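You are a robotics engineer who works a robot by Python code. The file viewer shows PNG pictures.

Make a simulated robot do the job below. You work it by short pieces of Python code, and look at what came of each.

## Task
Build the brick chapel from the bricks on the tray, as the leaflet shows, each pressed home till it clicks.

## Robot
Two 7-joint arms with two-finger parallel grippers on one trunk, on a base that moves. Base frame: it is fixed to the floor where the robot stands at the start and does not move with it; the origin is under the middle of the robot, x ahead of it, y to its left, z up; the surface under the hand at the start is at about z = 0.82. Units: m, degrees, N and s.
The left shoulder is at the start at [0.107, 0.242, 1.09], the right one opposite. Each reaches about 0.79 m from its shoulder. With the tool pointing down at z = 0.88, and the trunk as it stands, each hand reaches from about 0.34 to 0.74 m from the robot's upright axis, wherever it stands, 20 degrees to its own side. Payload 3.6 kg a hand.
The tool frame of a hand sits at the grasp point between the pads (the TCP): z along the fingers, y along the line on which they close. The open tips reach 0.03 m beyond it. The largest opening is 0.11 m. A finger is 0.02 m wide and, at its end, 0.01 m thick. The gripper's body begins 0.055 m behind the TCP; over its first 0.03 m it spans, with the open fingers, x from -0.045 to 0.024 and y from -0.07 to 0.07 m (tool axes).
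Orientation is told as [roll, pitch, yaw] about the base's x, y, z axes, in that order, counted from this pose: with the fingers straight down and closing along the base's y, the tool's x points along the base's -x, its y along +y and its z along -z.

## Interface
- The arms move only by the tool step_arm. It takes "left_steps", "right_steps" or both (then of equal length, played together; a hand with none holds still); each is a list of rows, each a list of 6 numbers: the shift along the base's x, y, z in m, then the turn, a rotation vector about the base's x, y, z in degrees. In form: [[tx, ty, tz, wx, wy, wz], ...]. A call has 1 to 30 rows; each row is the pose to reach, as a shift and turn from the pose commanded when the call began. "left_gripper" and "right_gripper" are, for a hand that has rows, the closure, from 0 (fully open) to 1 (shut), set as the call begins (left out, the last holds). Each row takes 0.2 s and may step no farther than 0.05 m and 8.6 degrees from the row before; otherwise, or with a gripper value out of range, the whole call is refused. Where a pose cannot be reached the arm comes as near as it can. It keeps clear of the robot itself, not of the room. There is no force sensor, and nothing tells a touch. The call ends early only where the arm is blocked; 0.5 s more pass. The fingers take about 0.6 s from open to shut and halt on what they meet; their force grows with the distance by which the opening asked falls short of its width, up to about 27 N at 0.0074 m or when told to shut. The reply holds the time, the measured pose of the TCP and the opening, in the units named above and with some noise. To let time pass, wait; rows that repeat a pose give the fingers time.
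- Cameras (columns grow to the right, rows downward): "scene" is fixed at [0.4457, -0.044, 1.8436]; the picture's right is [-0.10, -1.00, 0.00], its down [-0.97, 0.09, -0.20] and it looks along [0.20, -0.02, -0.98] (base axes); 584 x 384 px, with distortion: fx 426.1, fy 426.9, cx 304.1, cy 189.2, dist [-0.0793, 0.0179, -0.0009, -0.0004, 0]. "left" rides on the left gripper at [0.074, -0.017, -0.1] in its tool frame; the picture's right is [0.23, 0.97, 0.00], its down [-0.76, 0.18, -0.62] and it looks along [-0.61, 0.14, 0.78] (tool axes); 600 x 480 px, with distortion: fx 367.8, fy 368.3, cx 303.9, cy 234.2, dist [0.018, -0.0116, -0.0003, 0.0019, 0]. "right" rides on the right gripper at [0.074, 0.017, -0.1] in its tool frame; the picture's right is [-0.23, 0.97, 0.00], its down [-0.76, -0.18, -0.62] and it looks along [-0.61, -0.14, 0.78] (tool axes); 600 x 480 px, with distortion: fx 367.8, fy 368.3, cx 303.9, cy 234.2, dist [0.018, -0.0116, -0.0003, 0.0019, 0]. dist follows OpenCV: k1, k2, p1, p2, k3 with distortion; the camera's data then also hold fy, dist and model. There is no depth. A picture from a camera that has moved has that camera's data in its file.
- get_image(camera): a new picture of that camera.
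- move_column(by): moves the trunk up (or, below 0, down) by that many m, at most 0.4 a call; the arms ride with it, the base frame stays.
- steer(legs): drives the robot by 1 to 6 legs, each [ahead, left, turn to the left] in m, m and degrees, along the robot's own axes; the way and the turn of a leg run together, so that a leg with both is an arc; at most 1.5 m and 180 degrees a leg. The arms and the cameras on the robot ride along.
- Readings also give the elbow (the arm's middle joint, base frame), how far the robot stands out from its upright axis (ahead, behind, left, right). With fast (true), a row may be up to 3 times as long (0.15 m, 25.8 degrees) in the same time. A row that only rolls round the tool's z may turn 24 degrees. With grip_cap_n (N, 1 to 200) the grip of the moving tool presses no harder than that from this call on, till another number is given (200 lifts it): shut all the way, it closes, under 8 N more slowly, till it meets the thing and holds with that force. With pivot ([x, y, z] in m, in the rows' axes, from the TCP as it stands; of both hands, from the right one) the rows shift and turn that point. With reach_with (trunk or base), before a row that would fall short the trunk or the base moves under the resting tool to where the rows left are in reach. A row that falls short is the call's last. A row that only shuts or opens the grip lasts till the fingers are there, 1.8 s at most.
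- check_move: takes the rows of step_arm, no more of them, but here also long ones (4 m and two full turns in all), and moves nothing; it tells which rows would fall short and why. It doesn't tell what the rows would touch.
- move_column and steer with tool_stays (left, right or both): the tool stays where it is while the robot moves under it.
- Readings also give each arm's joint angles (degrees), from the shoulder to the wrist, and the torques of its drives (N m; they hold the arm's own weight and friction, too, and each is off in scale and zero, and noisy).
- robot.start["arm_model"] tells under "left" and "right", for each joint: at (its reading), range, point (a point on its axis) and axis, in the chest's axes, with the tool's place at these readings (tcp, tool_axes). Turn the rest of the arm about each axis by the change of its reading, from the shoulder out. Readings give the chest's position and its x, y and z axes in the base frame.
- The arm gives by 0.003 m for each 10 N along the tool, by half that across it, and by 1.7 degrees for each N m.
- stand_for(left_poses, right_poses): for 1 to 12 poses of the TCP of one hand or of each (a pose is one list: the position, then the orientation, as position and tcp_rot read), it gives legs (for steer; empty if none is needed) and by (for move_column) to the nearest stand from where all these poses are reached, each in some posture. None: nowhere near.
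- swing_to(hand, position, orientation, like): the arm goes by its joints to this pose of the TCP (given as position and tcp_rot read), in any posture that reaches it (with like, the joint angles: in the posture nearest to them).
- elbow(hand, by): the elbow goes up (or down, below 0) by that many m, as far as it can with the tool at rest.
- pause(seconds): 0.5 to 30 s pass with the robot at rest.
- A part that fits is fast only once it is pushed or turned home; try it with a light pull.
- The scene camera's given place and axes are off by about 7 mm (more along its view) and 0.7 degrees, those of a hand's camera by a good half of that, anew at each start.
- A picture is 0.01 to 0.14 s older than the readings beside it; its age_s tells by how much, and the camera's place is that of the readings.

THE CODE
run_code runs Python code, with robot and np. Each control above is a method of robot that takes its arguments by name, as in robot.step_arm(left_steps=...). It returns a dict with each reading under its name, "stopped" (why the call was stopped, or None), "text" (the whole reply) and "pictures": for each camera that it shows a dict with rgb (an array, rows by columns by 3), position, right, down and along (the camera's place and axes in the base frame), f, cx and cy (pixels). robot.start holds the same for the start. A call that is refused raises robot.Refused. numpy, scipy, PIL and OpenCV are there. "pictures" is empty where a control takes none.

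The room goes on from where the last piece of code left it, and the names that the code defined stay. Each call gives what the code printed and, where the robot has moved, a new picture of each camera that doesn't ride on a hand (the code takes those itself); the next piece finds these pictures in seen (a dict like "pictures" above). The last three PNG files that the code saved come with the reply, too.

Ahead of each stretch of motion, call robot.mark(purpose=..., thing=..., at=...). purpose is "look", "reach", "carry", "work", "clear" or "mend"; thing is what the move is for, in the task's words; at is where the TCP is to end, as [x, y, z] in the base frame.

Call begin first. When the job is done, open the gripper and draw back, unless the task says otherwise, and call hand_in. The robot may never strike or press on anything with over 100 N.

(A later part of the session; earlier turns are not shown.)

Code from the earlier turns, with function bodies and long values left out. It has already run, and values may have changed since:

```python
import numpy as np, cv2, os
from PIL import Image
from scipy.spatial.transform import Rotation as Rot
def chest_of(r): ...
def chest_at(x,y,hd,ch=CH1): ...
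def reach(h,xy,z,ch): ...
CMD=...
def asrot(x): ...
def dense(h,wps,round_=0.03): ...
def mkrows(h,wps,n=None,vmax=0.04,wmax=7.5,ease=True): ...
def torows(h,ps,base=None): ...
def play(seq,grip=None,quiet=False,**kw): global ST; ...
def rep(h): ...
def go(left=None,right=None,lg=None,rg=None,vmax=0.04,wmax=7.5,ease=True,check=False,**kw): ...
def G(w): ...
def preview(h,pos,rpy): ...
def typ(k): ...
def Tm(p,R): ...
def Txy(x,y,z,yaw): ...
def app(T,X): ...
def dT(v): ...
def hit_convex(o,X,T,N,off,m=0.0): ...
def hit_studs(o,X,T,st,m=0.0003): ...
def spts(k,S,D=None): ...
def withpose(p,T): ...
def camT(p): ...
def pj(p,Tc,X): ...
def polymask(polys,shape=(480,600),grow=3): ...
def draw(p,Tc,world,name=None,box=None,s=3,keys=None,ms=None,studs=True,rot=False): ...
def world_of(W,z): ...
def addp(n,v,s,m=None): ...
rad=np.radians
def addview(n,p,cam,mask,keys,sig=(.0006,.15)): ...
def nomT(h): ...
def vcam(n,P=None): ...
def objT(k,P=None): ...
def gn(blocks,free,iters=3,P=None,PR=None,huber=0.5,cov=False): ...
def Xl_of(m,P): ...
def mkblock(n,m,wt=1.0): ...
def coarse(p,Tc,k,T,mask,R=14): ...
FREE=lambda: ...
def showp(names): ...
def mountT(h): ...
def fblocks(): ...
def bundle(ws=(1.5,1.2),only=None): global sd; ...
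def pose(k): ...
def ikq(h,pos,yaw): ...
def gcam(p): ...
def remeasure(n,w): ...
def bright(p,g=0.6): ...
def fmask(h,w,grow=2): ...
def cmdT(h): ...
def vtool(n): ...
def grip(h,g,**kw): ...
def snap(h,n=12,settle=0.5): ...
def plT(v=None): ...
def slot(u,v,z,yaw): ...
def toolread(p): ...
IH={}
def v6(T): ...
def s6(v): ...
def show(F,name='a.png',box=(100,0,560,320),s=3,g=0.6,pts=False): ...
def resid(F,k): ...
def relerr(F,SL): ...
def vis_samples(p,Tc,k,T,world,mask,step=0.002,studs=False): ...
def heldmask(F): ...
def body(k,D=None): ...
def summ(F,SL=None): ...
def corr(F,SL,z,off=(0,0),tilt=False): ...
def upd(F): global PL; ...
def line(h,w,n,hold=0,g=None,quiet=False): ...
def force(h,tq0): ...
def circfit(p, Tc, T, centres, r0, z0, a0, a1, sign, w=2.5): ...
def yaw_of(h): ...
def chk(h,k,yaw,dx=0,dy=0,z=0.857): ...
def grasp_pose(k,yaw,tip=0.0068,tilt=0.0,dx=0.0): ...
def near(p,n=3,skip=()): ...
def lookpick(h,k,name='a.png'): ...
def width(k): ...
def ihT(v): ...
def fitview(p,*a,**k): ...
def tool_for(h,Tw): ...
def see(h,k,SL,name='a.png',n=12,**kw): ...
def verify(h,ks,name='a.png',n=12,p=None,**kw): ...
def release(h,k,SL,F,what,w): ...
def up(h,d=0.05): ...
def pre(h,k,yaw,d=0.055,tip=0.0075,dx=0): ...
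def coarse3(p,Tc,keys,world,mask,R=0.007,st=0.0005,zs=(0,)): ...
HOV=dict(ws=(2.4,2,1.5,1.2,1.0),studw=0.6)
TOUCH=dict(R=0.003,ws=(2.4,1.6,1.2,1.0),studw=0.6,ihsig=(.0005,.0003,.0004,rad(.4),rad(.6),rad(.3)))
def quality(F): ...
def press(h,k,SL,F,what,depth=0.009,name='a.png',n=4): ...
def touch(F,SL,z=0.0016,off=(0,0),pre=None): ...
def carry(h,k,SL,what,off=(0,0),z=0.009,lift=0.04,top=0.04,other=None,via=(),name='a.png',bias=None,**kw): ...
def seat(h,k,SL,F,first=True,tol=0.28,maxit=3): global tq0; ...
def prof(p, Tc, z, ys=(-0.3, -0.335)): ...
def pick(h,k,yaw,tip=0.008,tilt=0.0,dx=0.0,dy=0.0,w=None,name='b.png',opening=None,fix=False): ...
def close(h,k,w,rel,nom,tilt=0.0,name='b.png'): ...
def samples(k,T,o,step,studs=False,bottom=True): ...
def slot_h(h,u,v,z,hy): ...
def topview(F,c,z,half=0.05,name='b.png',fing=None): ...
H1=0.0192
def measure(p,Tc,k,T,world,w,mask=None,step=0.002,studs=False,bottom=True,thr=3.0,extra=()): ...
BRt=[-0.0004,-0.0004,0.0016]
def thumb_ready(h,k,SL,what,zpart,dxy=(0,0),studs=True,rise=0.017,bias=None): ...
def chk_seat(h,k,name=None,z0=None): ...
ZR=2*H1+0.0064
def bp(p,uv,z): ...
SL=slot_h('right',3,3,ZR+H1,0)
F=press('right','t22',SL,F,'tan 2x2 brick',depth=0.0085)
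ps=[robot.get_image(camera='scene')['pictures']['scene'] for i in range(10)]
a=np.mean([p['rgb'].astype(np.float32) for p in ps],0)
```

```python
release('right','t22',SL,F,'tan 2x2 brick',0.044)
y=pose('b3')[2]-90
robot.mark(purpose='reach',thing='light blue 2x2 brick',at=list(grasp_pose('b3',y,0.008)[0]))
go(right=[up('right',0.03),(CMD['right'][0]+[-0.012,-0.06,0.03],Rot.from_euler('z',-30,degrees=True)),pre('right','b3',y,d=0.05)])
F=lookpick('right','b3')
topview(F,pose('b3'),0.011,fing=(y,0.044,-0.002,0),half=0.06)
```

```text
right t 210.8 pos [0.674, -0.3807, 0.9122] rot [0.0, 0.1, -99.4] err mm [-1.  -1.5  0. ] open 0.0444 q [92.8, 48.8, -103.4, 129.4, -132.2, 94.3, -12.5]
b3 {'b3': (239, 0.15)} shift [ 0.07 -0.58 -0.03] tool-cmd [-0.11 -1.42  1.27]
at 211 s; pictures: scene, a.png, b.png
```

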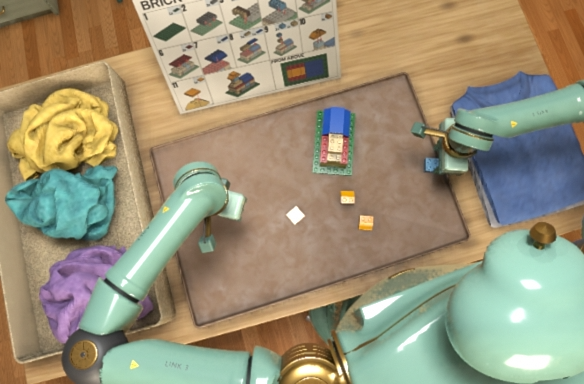

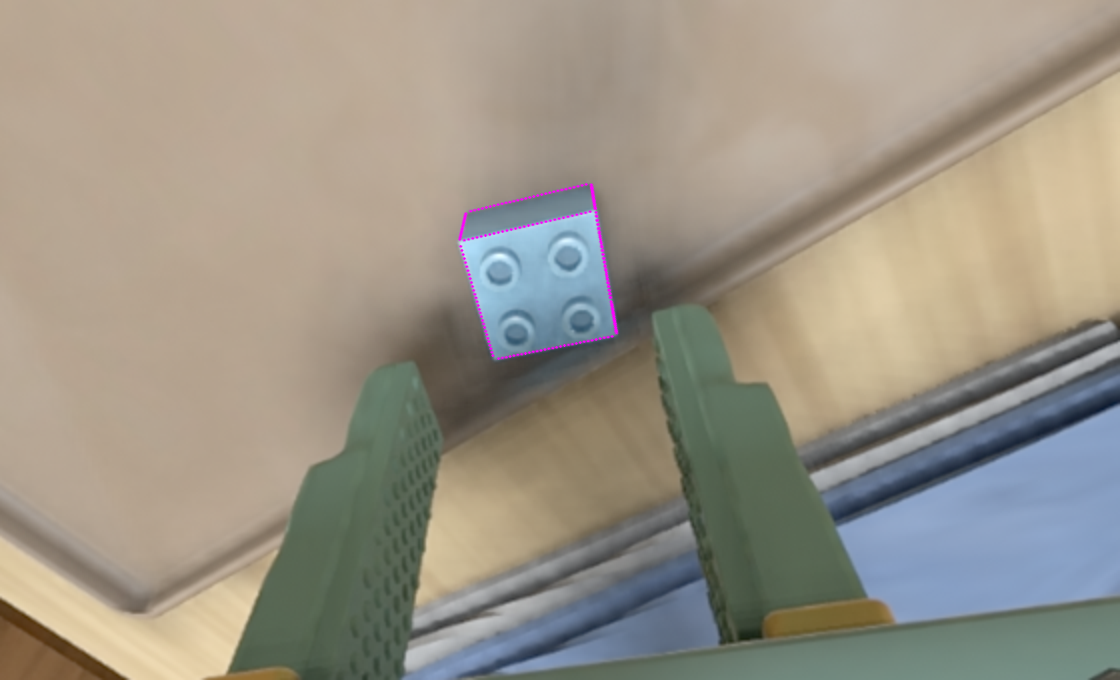

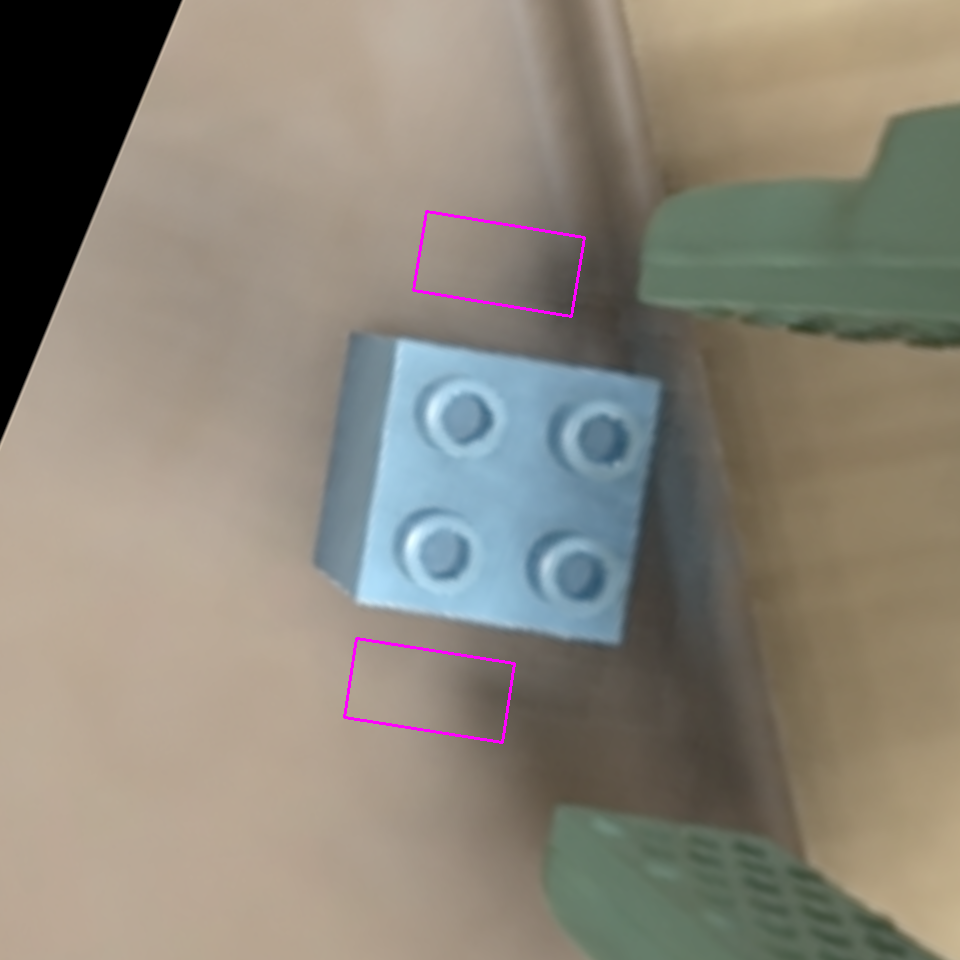

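```python
y=pose('b3')[2]-90
F=pick('right','b3',y,tip=0.0095,dx=-0.003)
SL=slot_h('right',3,3,ZR+2*H1,-90)
pos,Rr=tool_for('right',plT()@SL)
go(right=[up('right',0.09),(pos+[0,0,0.03],Rr),(pos-[0,0,0.01],Rr)],check=True)
```

```text
before closing {'b3': (229, 0.21)} in hand [  3.42   0.21 -39.09  -0.1   -0.17  90.13] nominal [  3.    0.  -39.2   0.    0.   90. ]
right t 212.3 pos [0.6744, -0.3751, 0.8641] rot [-0.1, 0.0, -99.3] err mm [-1.2  0.3  1.2] open 0.0306 q [86.5, 46.4, -106.0, 124.8, -137.3, 89.4, -10.7]
held {'b3': (147, 0.25)} [  3.38  -0.09 -38.44   0.02  -0.2    0.01] over tray 0.45
11 rows: every row is in reach
at 212 s; pictures: scene, b.png
```

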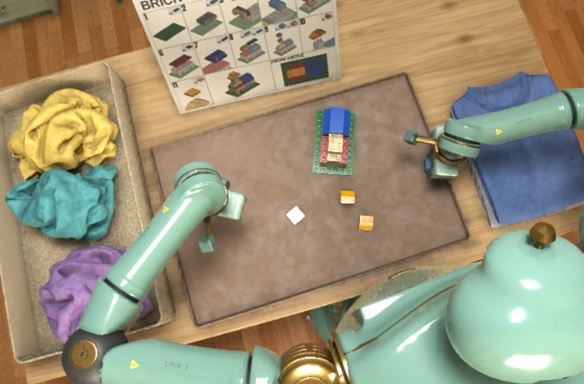

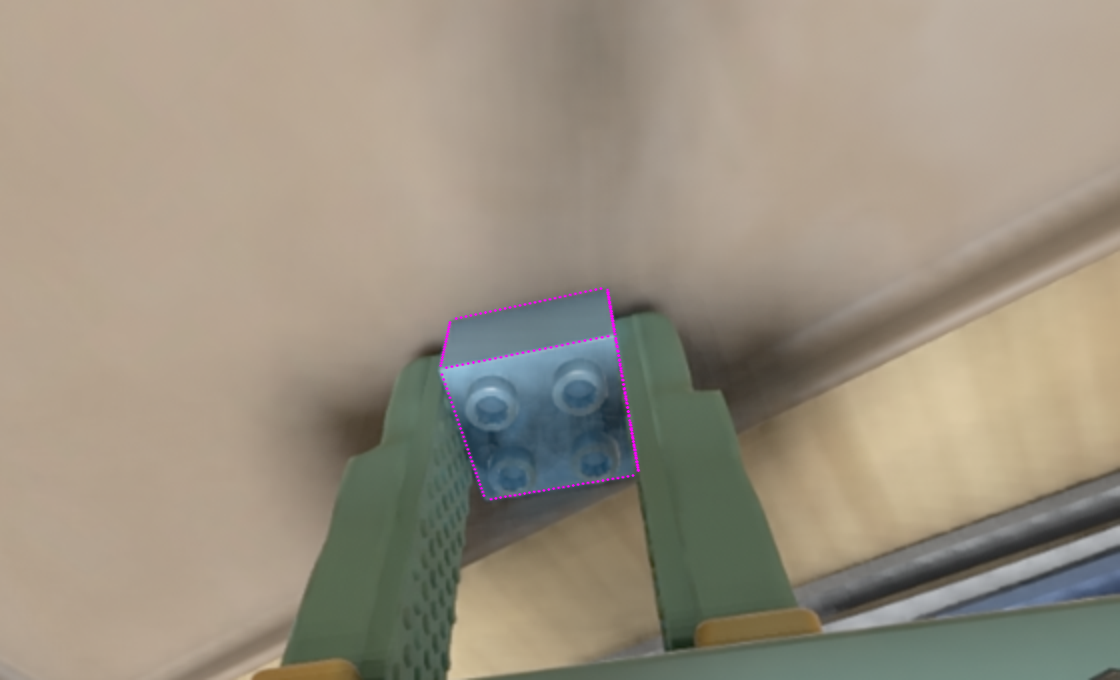

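```python
F=carry('right','b3',SL,'light blue 2x2 brick',bias=[0,-0.0004,0.0015],lift=0.09,top=0.032)
```

```text
right t 214.7 pos [0.7264, -0.1419, 0.9591] rot [-0.1, 0.2, -100.3] err mm [ 0.2 -1.3 -1.4] open 0.0306 q [97.0, 4.6, -96.4, 82.9, -121.2, 100.3, -18.2]
{'plate': (316, 0.37), 'g9': (82, 0.15), 'g1': (52, 0.17), 'brown': (18, 0.11), 'arch': (24, 0.16), 'b1': (40, 0.22), 't2': (40, 0.14), 't4': (45, 0.18), 't3': (51, 0.25), 'r2': (83, 0.17), 'r1': (178, 0.22), 's1': (123, 0.11), 's2': (46, 0.12), 't1': (135, 0.31), 'tile': (154, 0.38), 't22': (69, 0.45), 'b3': (144, 0.18)} 
 v [ 0.51  0.03 -0.29 -0.1  -0.28 -0.01] pl [-0.49 -1.97 -0.1 ] ih [  3.44  -0.09 -38.41   0.03   0.    -0.04] tool-cmd [ 0.67 -1.81  0.23]
 rel [ 1.01  0.49  7.77 -0.23 -0.02 -0.29]
at 215 s; pictures: scene, a.png
```

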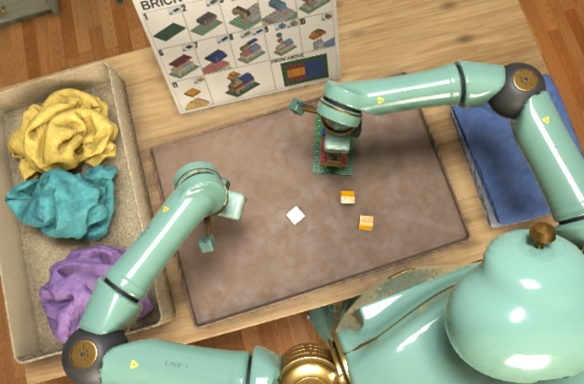

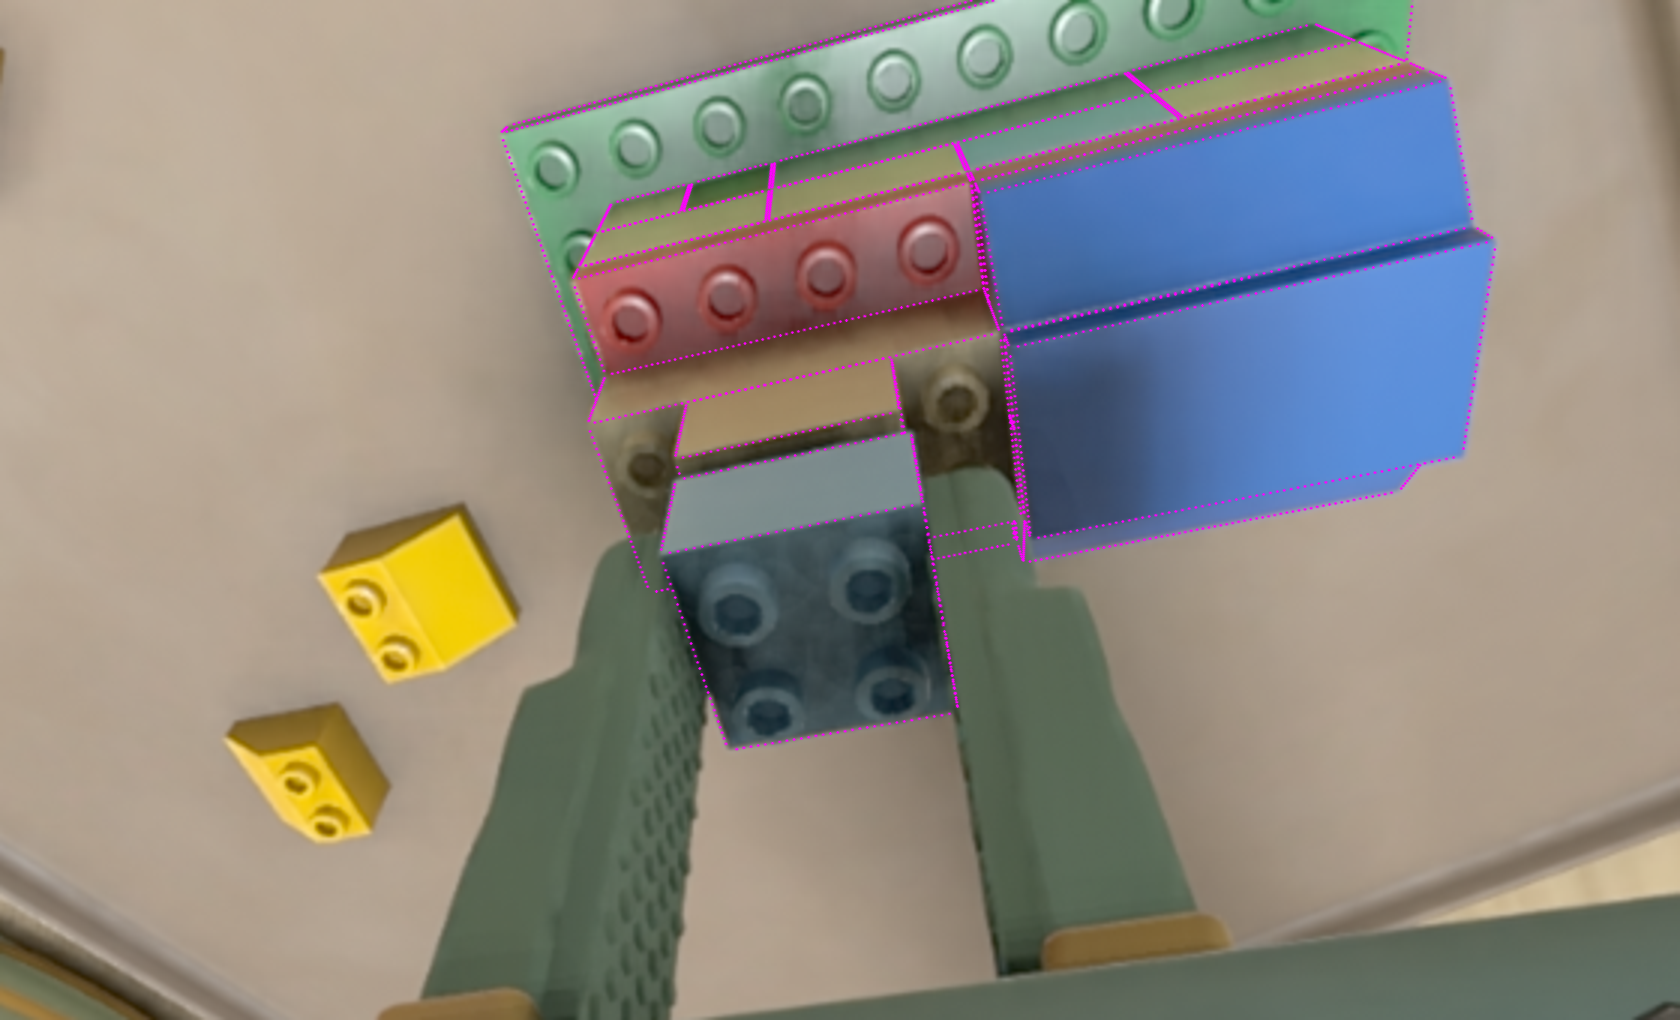

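```python
for k in ('tile','t22'):
    F2=fitview(F['p'],'b3',free6=[k],**HOV); print(k,s6(F2['P']['f'+k]),s6(F2['sd']['f'+k]))
resid(F,'tile'); resid(F,'t22')
F=seat('right','b3',SL,F)
show(F,'a.png',box=(40,0,600,340),s=2)
```

```text
tile [-0.43 -0.31 -0.41 -0.22  1.96  0.02] [0.27 0.26 0.54 0.8  0.48 0.34]
t22 [-0.02  0.04  1.05 -1.63  0.54 -0.24] [0.2  0.32 0.88 0.8  0.59 0.5 ]
tile 
   [ 16 -32   3] n2 -0.16[-0.5  0.9]
   [16  0  0] n41 -0.24[-0.2 -1. ]
   [  0 -32   6] n20 -0.25[-1.  -0.2]
   [16  0  6] n41 +0.47[-0.2 -1. ]
   [-16   0   6] n38 -0.40[-0.2 -1. ]
   [ 0 32  0] n10 -1.14[ 1.  -0.1]
   [ 0 32  6] n2 +0.02[-1.   0.1]
t22 
   [16  0  0] n8 +0.02[ 1.  -0.2]
   [16  0 19] n2 +1.04[ 1.  -0.2]
   [-16   0  19] n1 -0.33[ 1.  -0.3]
   [ 0 16  0] n16 +0.56[0.2 1. ]
   [16 16 10] n11 -0.33[-1.   0.1]
   [ 0 16 19] n20 +0.61[-0.2 -1. ]
   [-16  16  10] n11 -0.19[1.  0.2]
{'plate': (319, 0.35), 'g9': (82, 0.13), 'g1': (51, 0.19), 'brown': (18, 0.1), 'arch': (26, 0.33), 'b1': (40, 0.22), 't2': (40, 0.14), 't4': (47, 0.2), 't3': (51, 0.23), 'r2': (83, 0.13), 'r1': (178, 0.24), 's1': (133, 0.11), 's2': (46, 0.1), 't1': (132, 0.32), 'tile': (156, 0.36), 't22': (67, 0.4), 'b3': (137, 0.17)} 
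 v [-0.    0.14  0.22 -0.07 -0.27  0.  ] pl [-0.54  0.11  0.04] ih [  3.48  -0.14 -38.47   0.03   0.01  -0.03] tool-cmd [ 0.   -1.73  1.88]
 rel [-0.12 -0.08  3.19 -0.23 -0.07  0.15]
at 216 s; pictures: scene, a.png
```

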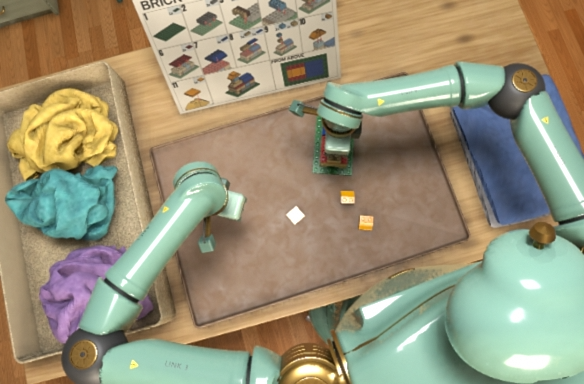

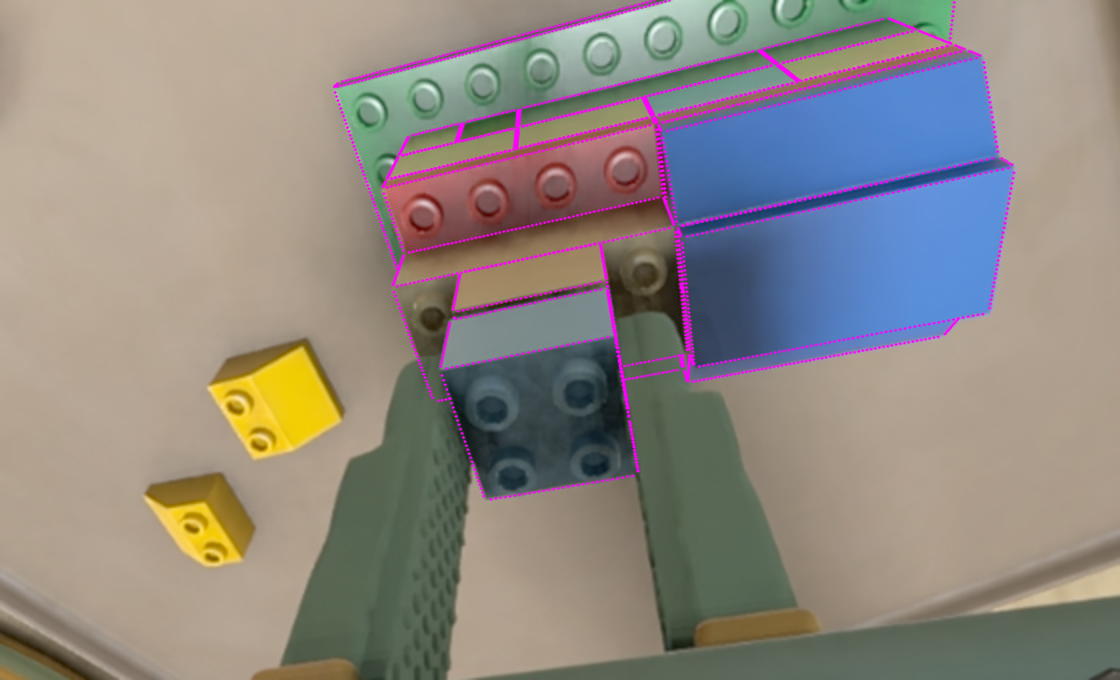

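```python
F=press('right','b3',SL,F,'light blue 2x2 brick',depth=0.0085)
im=bright(F['p'],0.6)['rgb']; Image.fromarray(cv2.resize(im[0:260,200:600],None,fx=4,fy=4,interpolation=cv2.INTER_CUBIC)).save('c.png')
print(typ('o1'),typ('o2'),typ('otile'),pose('o1'),pose('o2'))
```

```text
{'plate': (329, 0.35), 'g9': (82, 0.13), 'g1': (51, 0.14), 'brown': (18, 0.06), 'arch': (27, 0.21), 'b1': (40, 0.24), 't2': (40, 0.13), 't4': (49, 0.16), 't3': (51, 0.22), 'r2': (83, 0.18), 'r1': (178, 0.25), 's1': (138, 0.11), 's2': (37, 0.12), 't1': (131, 0.33), 'tile': (153, 0.41), 't22': (39, 0.3), 'b3': (138, 0.21)} 
 v [-0.06  0.1   0.02 -0.06 -0.27  0.  ] pl [-0.37  0.3   0.1 ] ih [  3.16  -0.05 -38.21   0.03   0.35  -0.07] tool-cmd [-0.49 -1.55  9.  ]
 rel [-0.03  0.24 -0.25  0.22 -0.23  0.04]
force [ -2.7   1.2 -22.3] open 0.0306
(2, 2, 'H', 's') (2, 2, 'H', 's') (2, 2, 'h', 't') [  0.6164  -0.1665 173.0862] [ 0.5514 -0.2031 -9.9486]
at 217 s; pictures: scene, a.png, c.png
```

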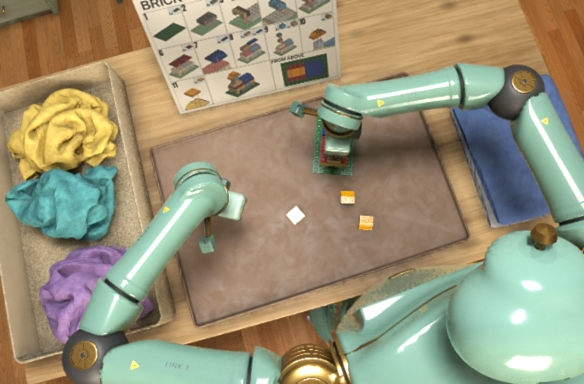

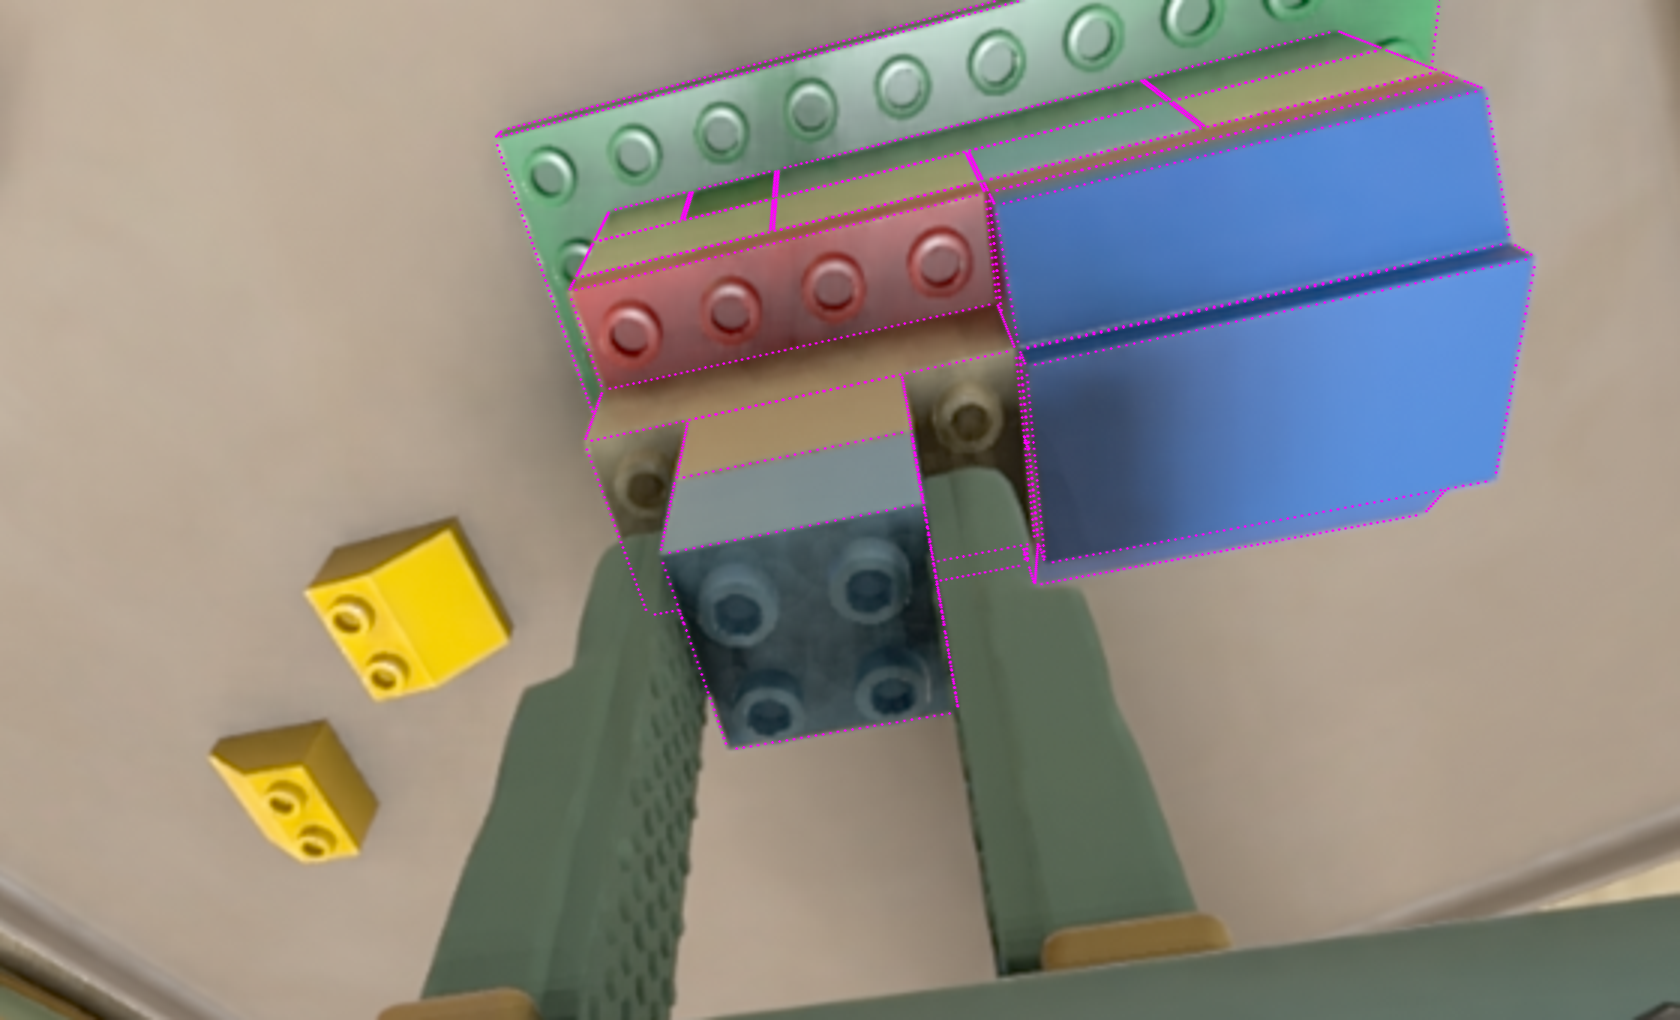

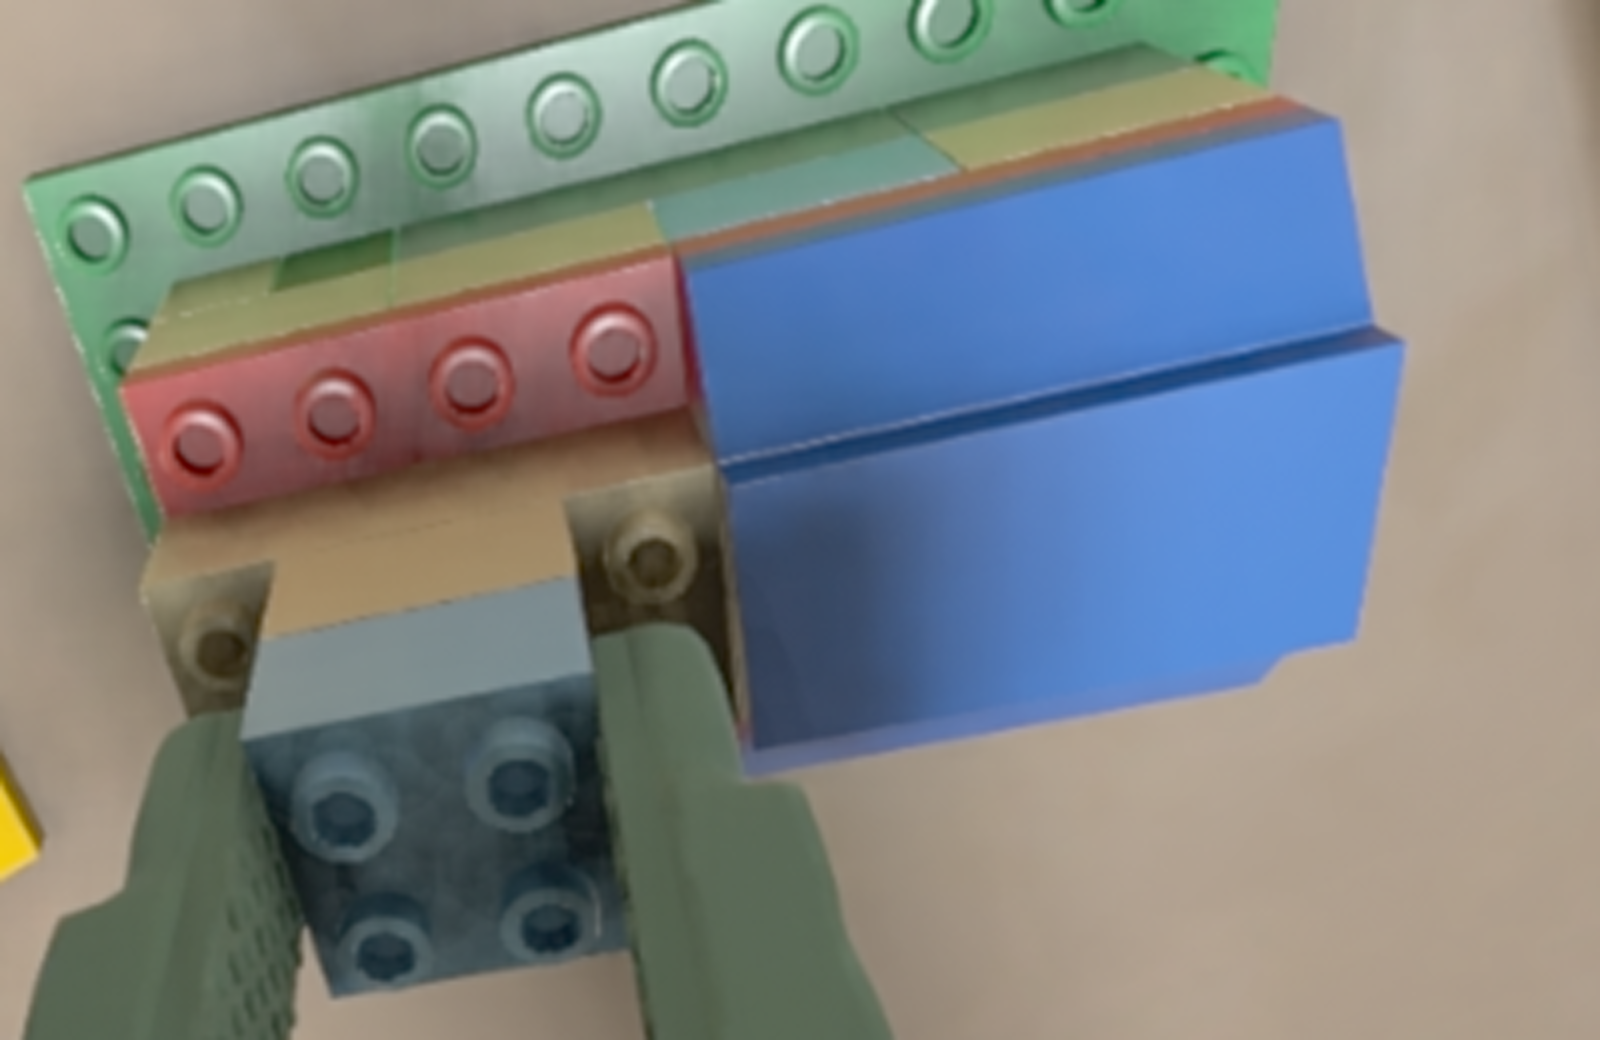

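```python
release('right','b3',SL,F,'light blue 2x2 brick',0.048)
y=pose('o1')[2]-180
robot.mark(purpose='reach',thing='orange slope',at=list(grasp_pose('o1',y,0.007,dx=-0.005)[0]))
c=CMD['right'][0]
go(right=[up('right',0.033),(c+[-0.065,-0.012,0.033],Rot.from_euler('z',-55,degrees=True)),pre('right','o1',y,d=0.05,dx=-0.005)])
F=lookpick('right','o1'); resid(F,'o1')
topview(F,pose('o1'),0.008,fing=(y,0.048,-0.005,0),half=0.06)
```

```text
right t 221.1 pos [0.6101, -0.166, 0.9135] rot [-0.2, -0.3, -7.1] err mm [-1.3 -0.1  1.3] open 0.0474 q [99.1, 3.7, -107.2, 106.0, -119.4, 87.4, -81.7]
o1 {'o1': (185, 0.22), 'o2': (146, 0.18), 'otile': (28, 0.07)} shift [0.25 0.26 0.16] tool-cmd [-0.08 -0.76  0.67]
o1 
   [ 16 -16  10] n12 -0.06[-1.   0.2]
   [16  0  0] n16 -0.58[-0.2 -1. ]
   [  8 -16  19] n9 -0.33[-1.   0.2]
   [16  0 19] n20 +0.25[-0.2 -1. ]
   [ -8 -16  13] n13 +0.01[-1.   0.2]
   [ 0  0 19] n19 -0.74[-0.2 -1. ]
   [-16   0   7] n20 +0.13[-0.2 -1. ]
   [16 16 10] n12 -0.33[-1.  -0.2]
   [ 8 16 19] n9 +0.27[-1.   0.3]
   [-8 16 13] n13 +0.06[-0.9  0.5]
   stud1 n10 du,dv=[ 0.06 -0.02]
   stud2 n32 du,dv=[-0.04  0.1 ]
at 221 s; pictures: scene, a.png, b.png
```

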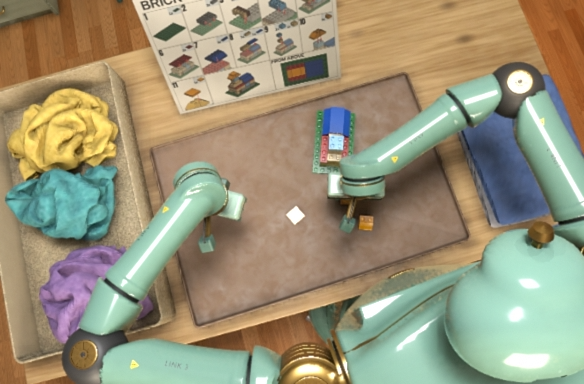

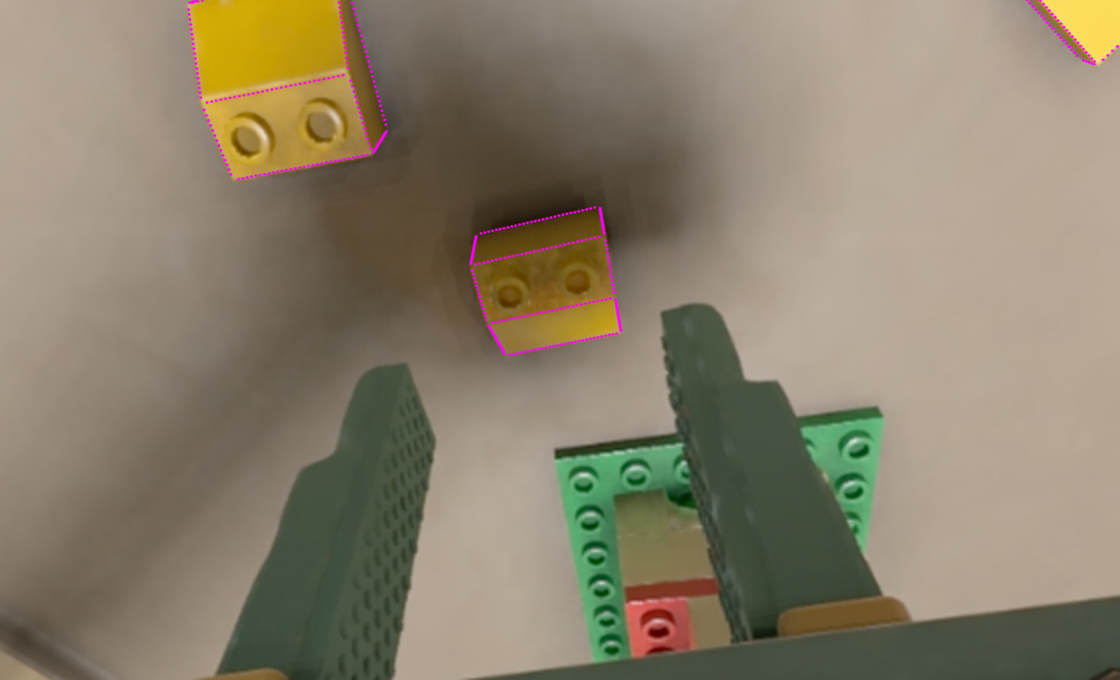

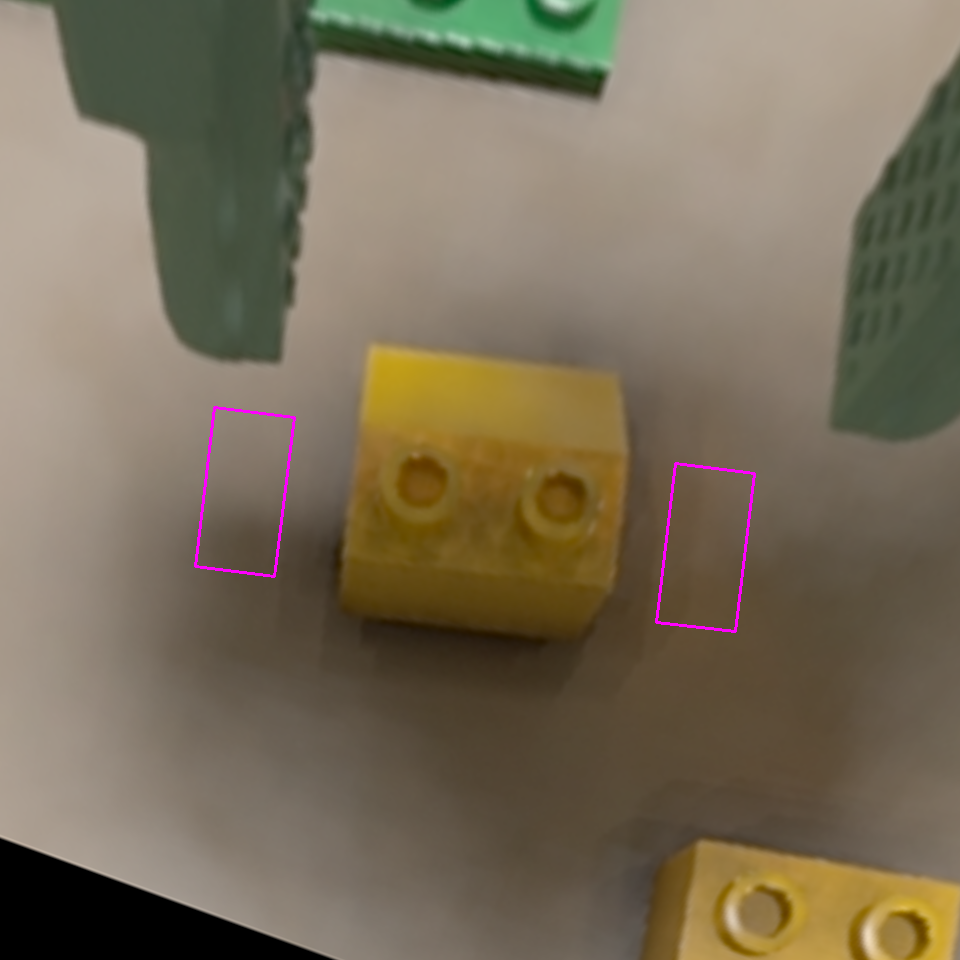

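```python
y=pose('o1')[2]-180
F=pick('right','o1',y,tip=0.0065,dx=-0.007)
resid(F,'o1')
ih0=IH['right'].copy(); IH['right'][3:5]=0
SL=slot(4,3,ZR+3*H1,180)
print(tool_for('right',plT()@SL)[1].as_euler('xyz',degrees=True))
assert abs(tool_for('right',plT()@SL)[1].as_euler('xyz',degrees=True)[2]+10)<3
HOV0=dict(HOV); HOV['ihsig']=(.0005,.0003,.0005,rad(.2),rad(.15),rad(.3)); TOUCH['ihsig']=(.0005,.0003,.0004,rad(.2),rad(.2),rad(.3))
F=carry('right','o1',SL,'orange slope',bias=BRt,lift=0.118,top=0.028)
resid(F,'o1')
```

```text
before closing {'o1': (202, 0.35), 'o2': (174, 0.13)} in hand [   7.11    0.01  -36.31   -0.34   -0.1  -179.94] nominal [  7.   -0.  -36.2   0.    0.  180. ]
right t 222.8 pos [0.6097, -0.1645, 0.8612] rot [-0.2, -0.2, -7.2] err mm [-0.1  0.2  0.7] open 0.0304 q [93.6, 2.1, -111.6, 102.1, -123.3, 83.0, -80.1]
held {'o2': (174, 0.13), 'o1': (114, 0.21)} [  7.12  -0.09 -36.29   0.04   0.44  -0.01] over tray 0.36
o1 
   [16  0  0] n20 -0.09[-0.2 -1. ]
   [16  0 19] n16 +0.78[-0.2 -1. ]
   [ 0  0 19] n13 -0.57[-0.2 -1. ]
   [-16   0   7] n19 +0.13[-0.2 -1. ]
   [16 16 10] n1 +0.15[-1.  -0.2]
   [-8 16 13] n8 +0.01[-0.7  0.7]
   stud1 n8 du,dv=[-0.09 -0.42]
   stud2 n29 du,dv=[-0.   -0.02]
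[ 0.      0.     -9.9507]
right t 224.9 pos [0.7332, -0.1472, 0.9778] rot [-0.2, -0.3, -9.9] err mm [-0.1 -0.2  0.3] open 0.0304 q [106.2, 4.4, -104.7, 83.3, -107.9, 92.4, -106.7]
{'plate': (386, 0.27), 'arch': (68, 0.34), 't4': (47, 0.36), 'r1': (223, 0.21), 's1': (13, 1.19), 's2': (23, 0.16), 't1': (113, 0.19), 'tile': (34, 0.24), 't22': (51, 0.08), 'b3': (108, 0.18), 'o1': (113, 0.18)} 
 v [-0.13 -0.1  -1.04 -0.08  0.04  0.01] pl [-0.45  0.45  0.12] ih [  7.12  -0.08 -36.26   0.01   0.05   0.05] tool-cmd [-0.34 -0.68  1.72]
 rel [-0.75  0.71  9.17  0.19  0.14  0.05]
o1 
   [16  0  0] n20 -0.01[-0.2 -1. ]
   [16  0 19] n16 +0.12[-0.2 -1. ]
   [ 0  0 19] n13 -1.06[-0.2 -1. ]
   [-16   0   7] n19 +0.11[-0.2 -1. ]
   [-8 16 13] n8 -0.07[-0.7  0.7]
   stud1 n8 du,dv=[-0.05 -0.1 ]
   stud2 n29 du,dv=[0.   0.24]
at 225 s; pictures: scene, b.png, a.png
```

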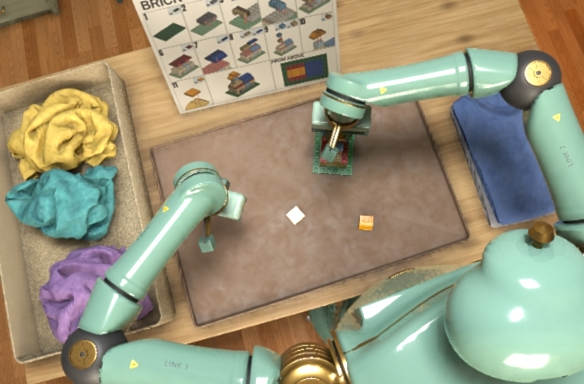

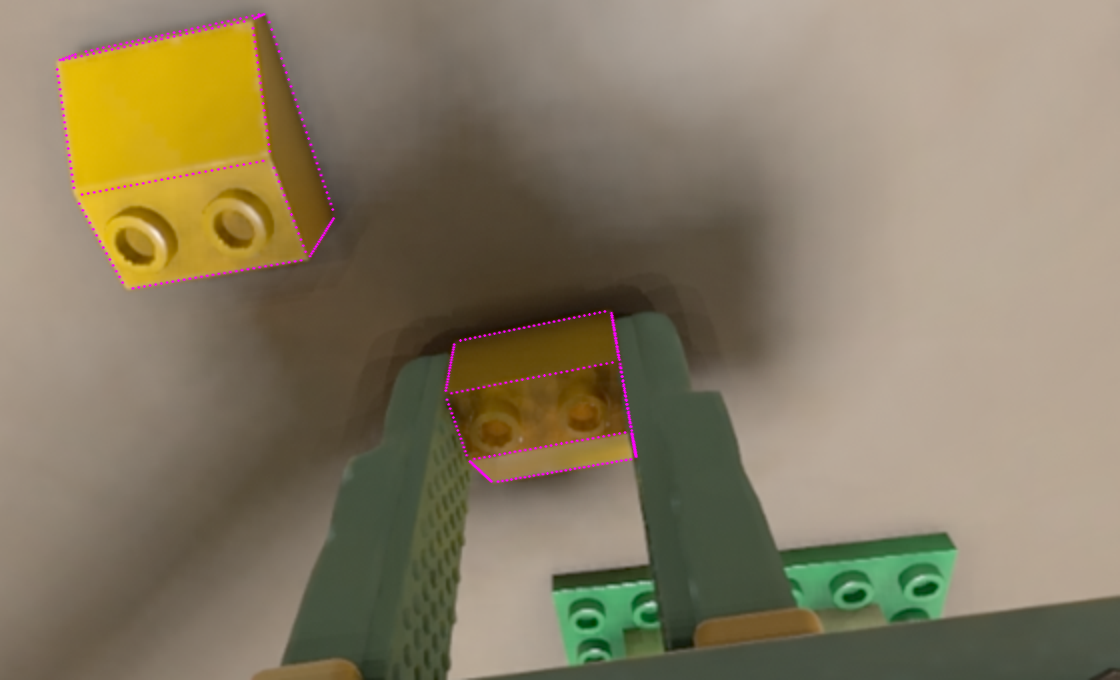

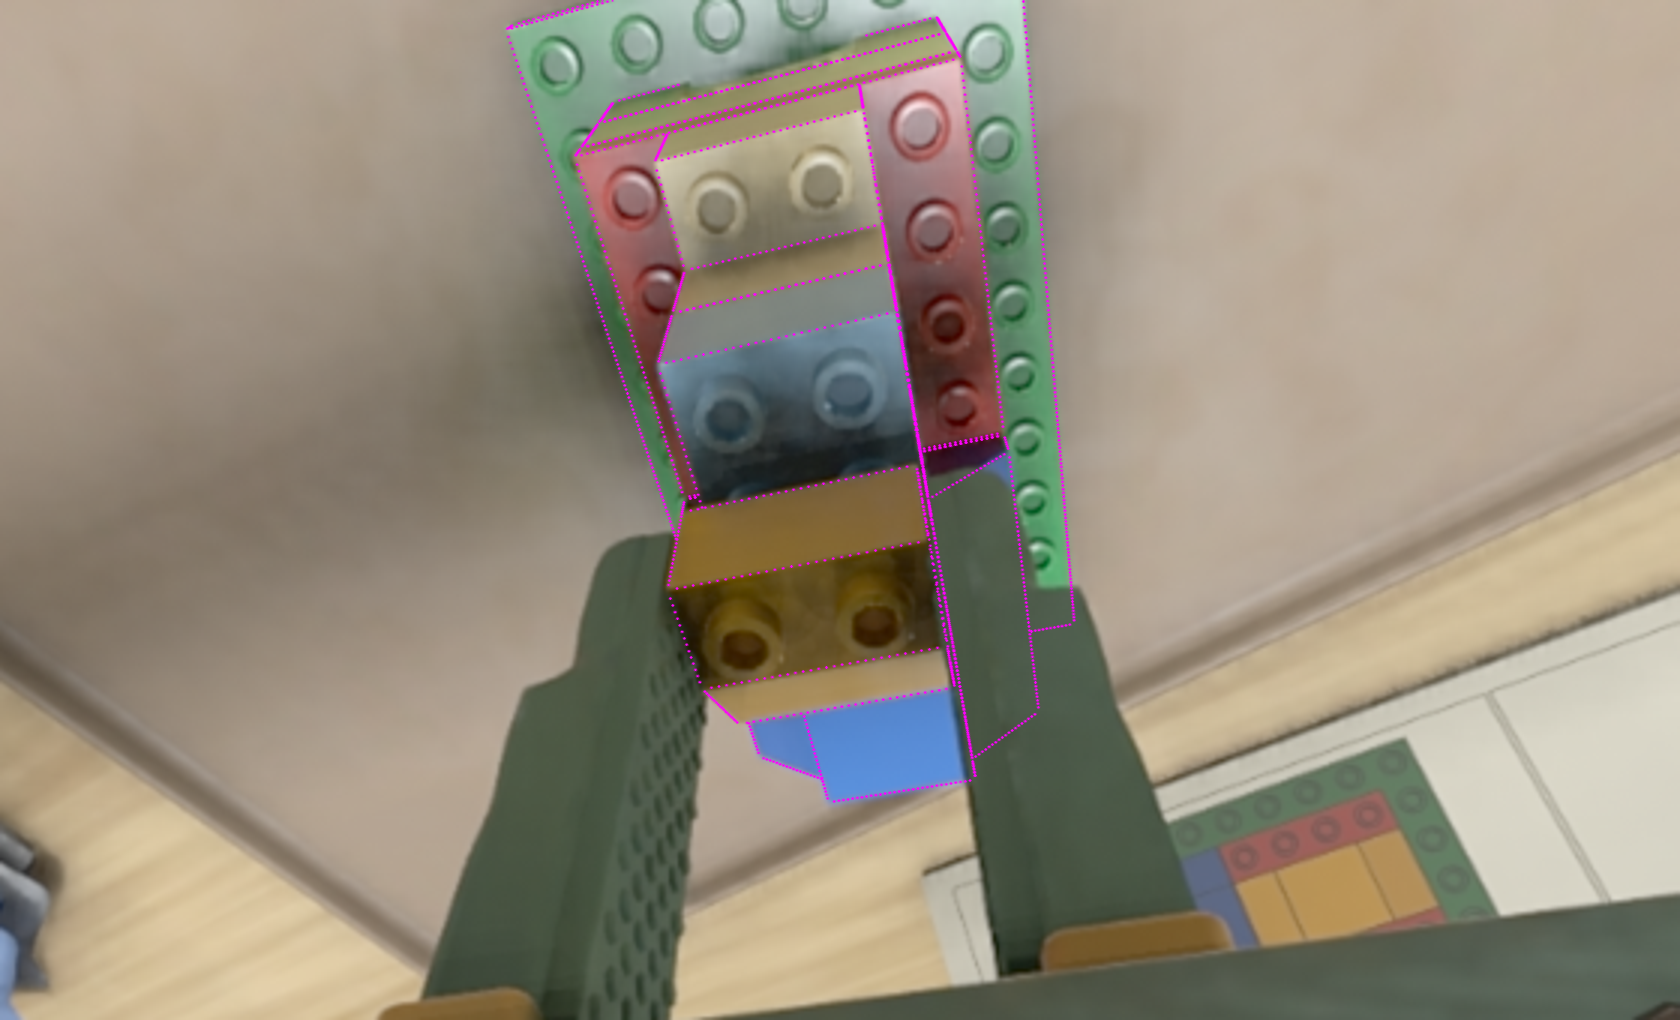

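```python
print(quality(F))
F=seat('right','o1',SL,F)
show(F,'a.png',box=(40,0,600,340),s=2)
```

```text
0.24065309584393554
{'plate': (399, 0.29), 'arch': (65, 0.36), 't4': (46, 0.35), 'r1': (227, 0.19), 's2': (22, 0.15), 't1': (112, 0.17), 'tile': (38, 0.3), 't22': (51, 0.14), 'b3': (103, 0.22), 'o1': (112, 0.18)} 
 v [ 0.26 -0.16 -0.57 -0.12  0.08 -0.  ] pl [ 1.16  0.44 -0.09] ih [  7.13  -0.09 -36.27   0.03   0.12   0.08] tool-cmd [ 0.23 -0.73  3.83]
 rel [0.46 0.59 3.7  0.13 0.1  0.  ]
{'plate': (396, 0.28), 'arch': (74, 0.35), 't4': (54, 0.34), 'r1': (226, 0.19), 's2': (22, 0.14), 't1': (112, 0.18), 'tile': (37, 0.28), 't22': (51, 0.12), 'b3': (103, 0.24), 'o1': (113, 0.18)} 
 v [ 0.05 -0.15 -0.47 -0.12  0.    0.  ] pl [0.32 0.54 0.03] ih [  7.12  -0.1  -36.27   0.04   0.16   0.1 ] tool-cmd [-0.32 -0.95  2.28]
 rel [0.45 0.57 3.66 0.16 0.08 0.05]
force [ 0.3  1.2 -2.4]
{'plate': (385, 0.25), 'arch': (65, 0.34), 't4': (46, 0.34), 'r1': (226, 0.2), 's2': (23, 0.18), 't1': (110, 0.16), 'tile': (39, 0.29), 't22': (51, 0.15), 'b3': (104, 0.23), 'o1': (113, 0.18)} 
 v [-0.14  0.05  0.91 -0.06 -0.02 -0.  ] pl [-0.59 -0.08 -0.04] ih [  7.1   -0.13 -36.25   0.05   0.19   0.11] tool-cmd [-0.59 -1.42  1.18]
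 rel [-0.49 -0.04  2.63  0.08 -0.16  0.15]
force [ 0.1  2.5 -1.6]
at 227 s; pictures: scene, a.png
```

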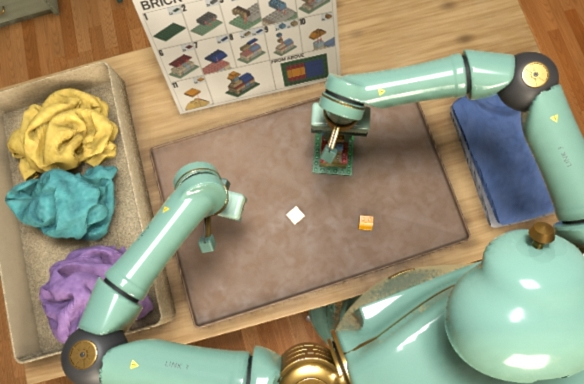

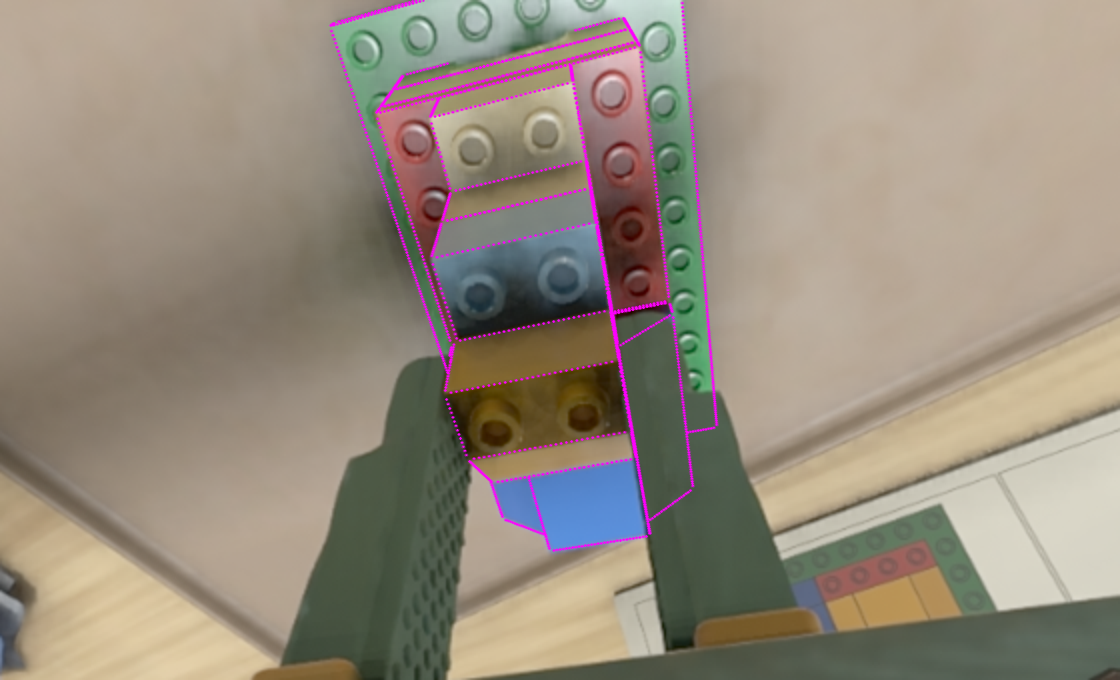

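```python
F=press('right','o1',SL,F,'orange slope',depth=0.0065)
```

```text
{'plate': (389, 0.28), 'arch': (71, 0.41), 't4': (53, 0.42), 'r1': (220, 0.18), 's2': (26, 0.15), 't1': (113, 0.22), 'tile': (39, 0.22), 't22': (51, 0.14), 'b3': (104, 0.26), 'o1': (112, 0.21)} 
 v [-0.01 -0.01 -0.62 -0.18 -0.02 -0.  ] pl [-0.03  0.02 -0.07] ih [  7.03  -0.13 -36.15   0.06   0.34   0.13] tool-cmd [-0.63 -1.34  7.11]
 rel [-0.43 -0.11 -0.29 -0.01 -0.27  0.13]
force [  2.6   8.3 -18. ] open 0.0304
at 228 s; pictures: scene, a.png
```

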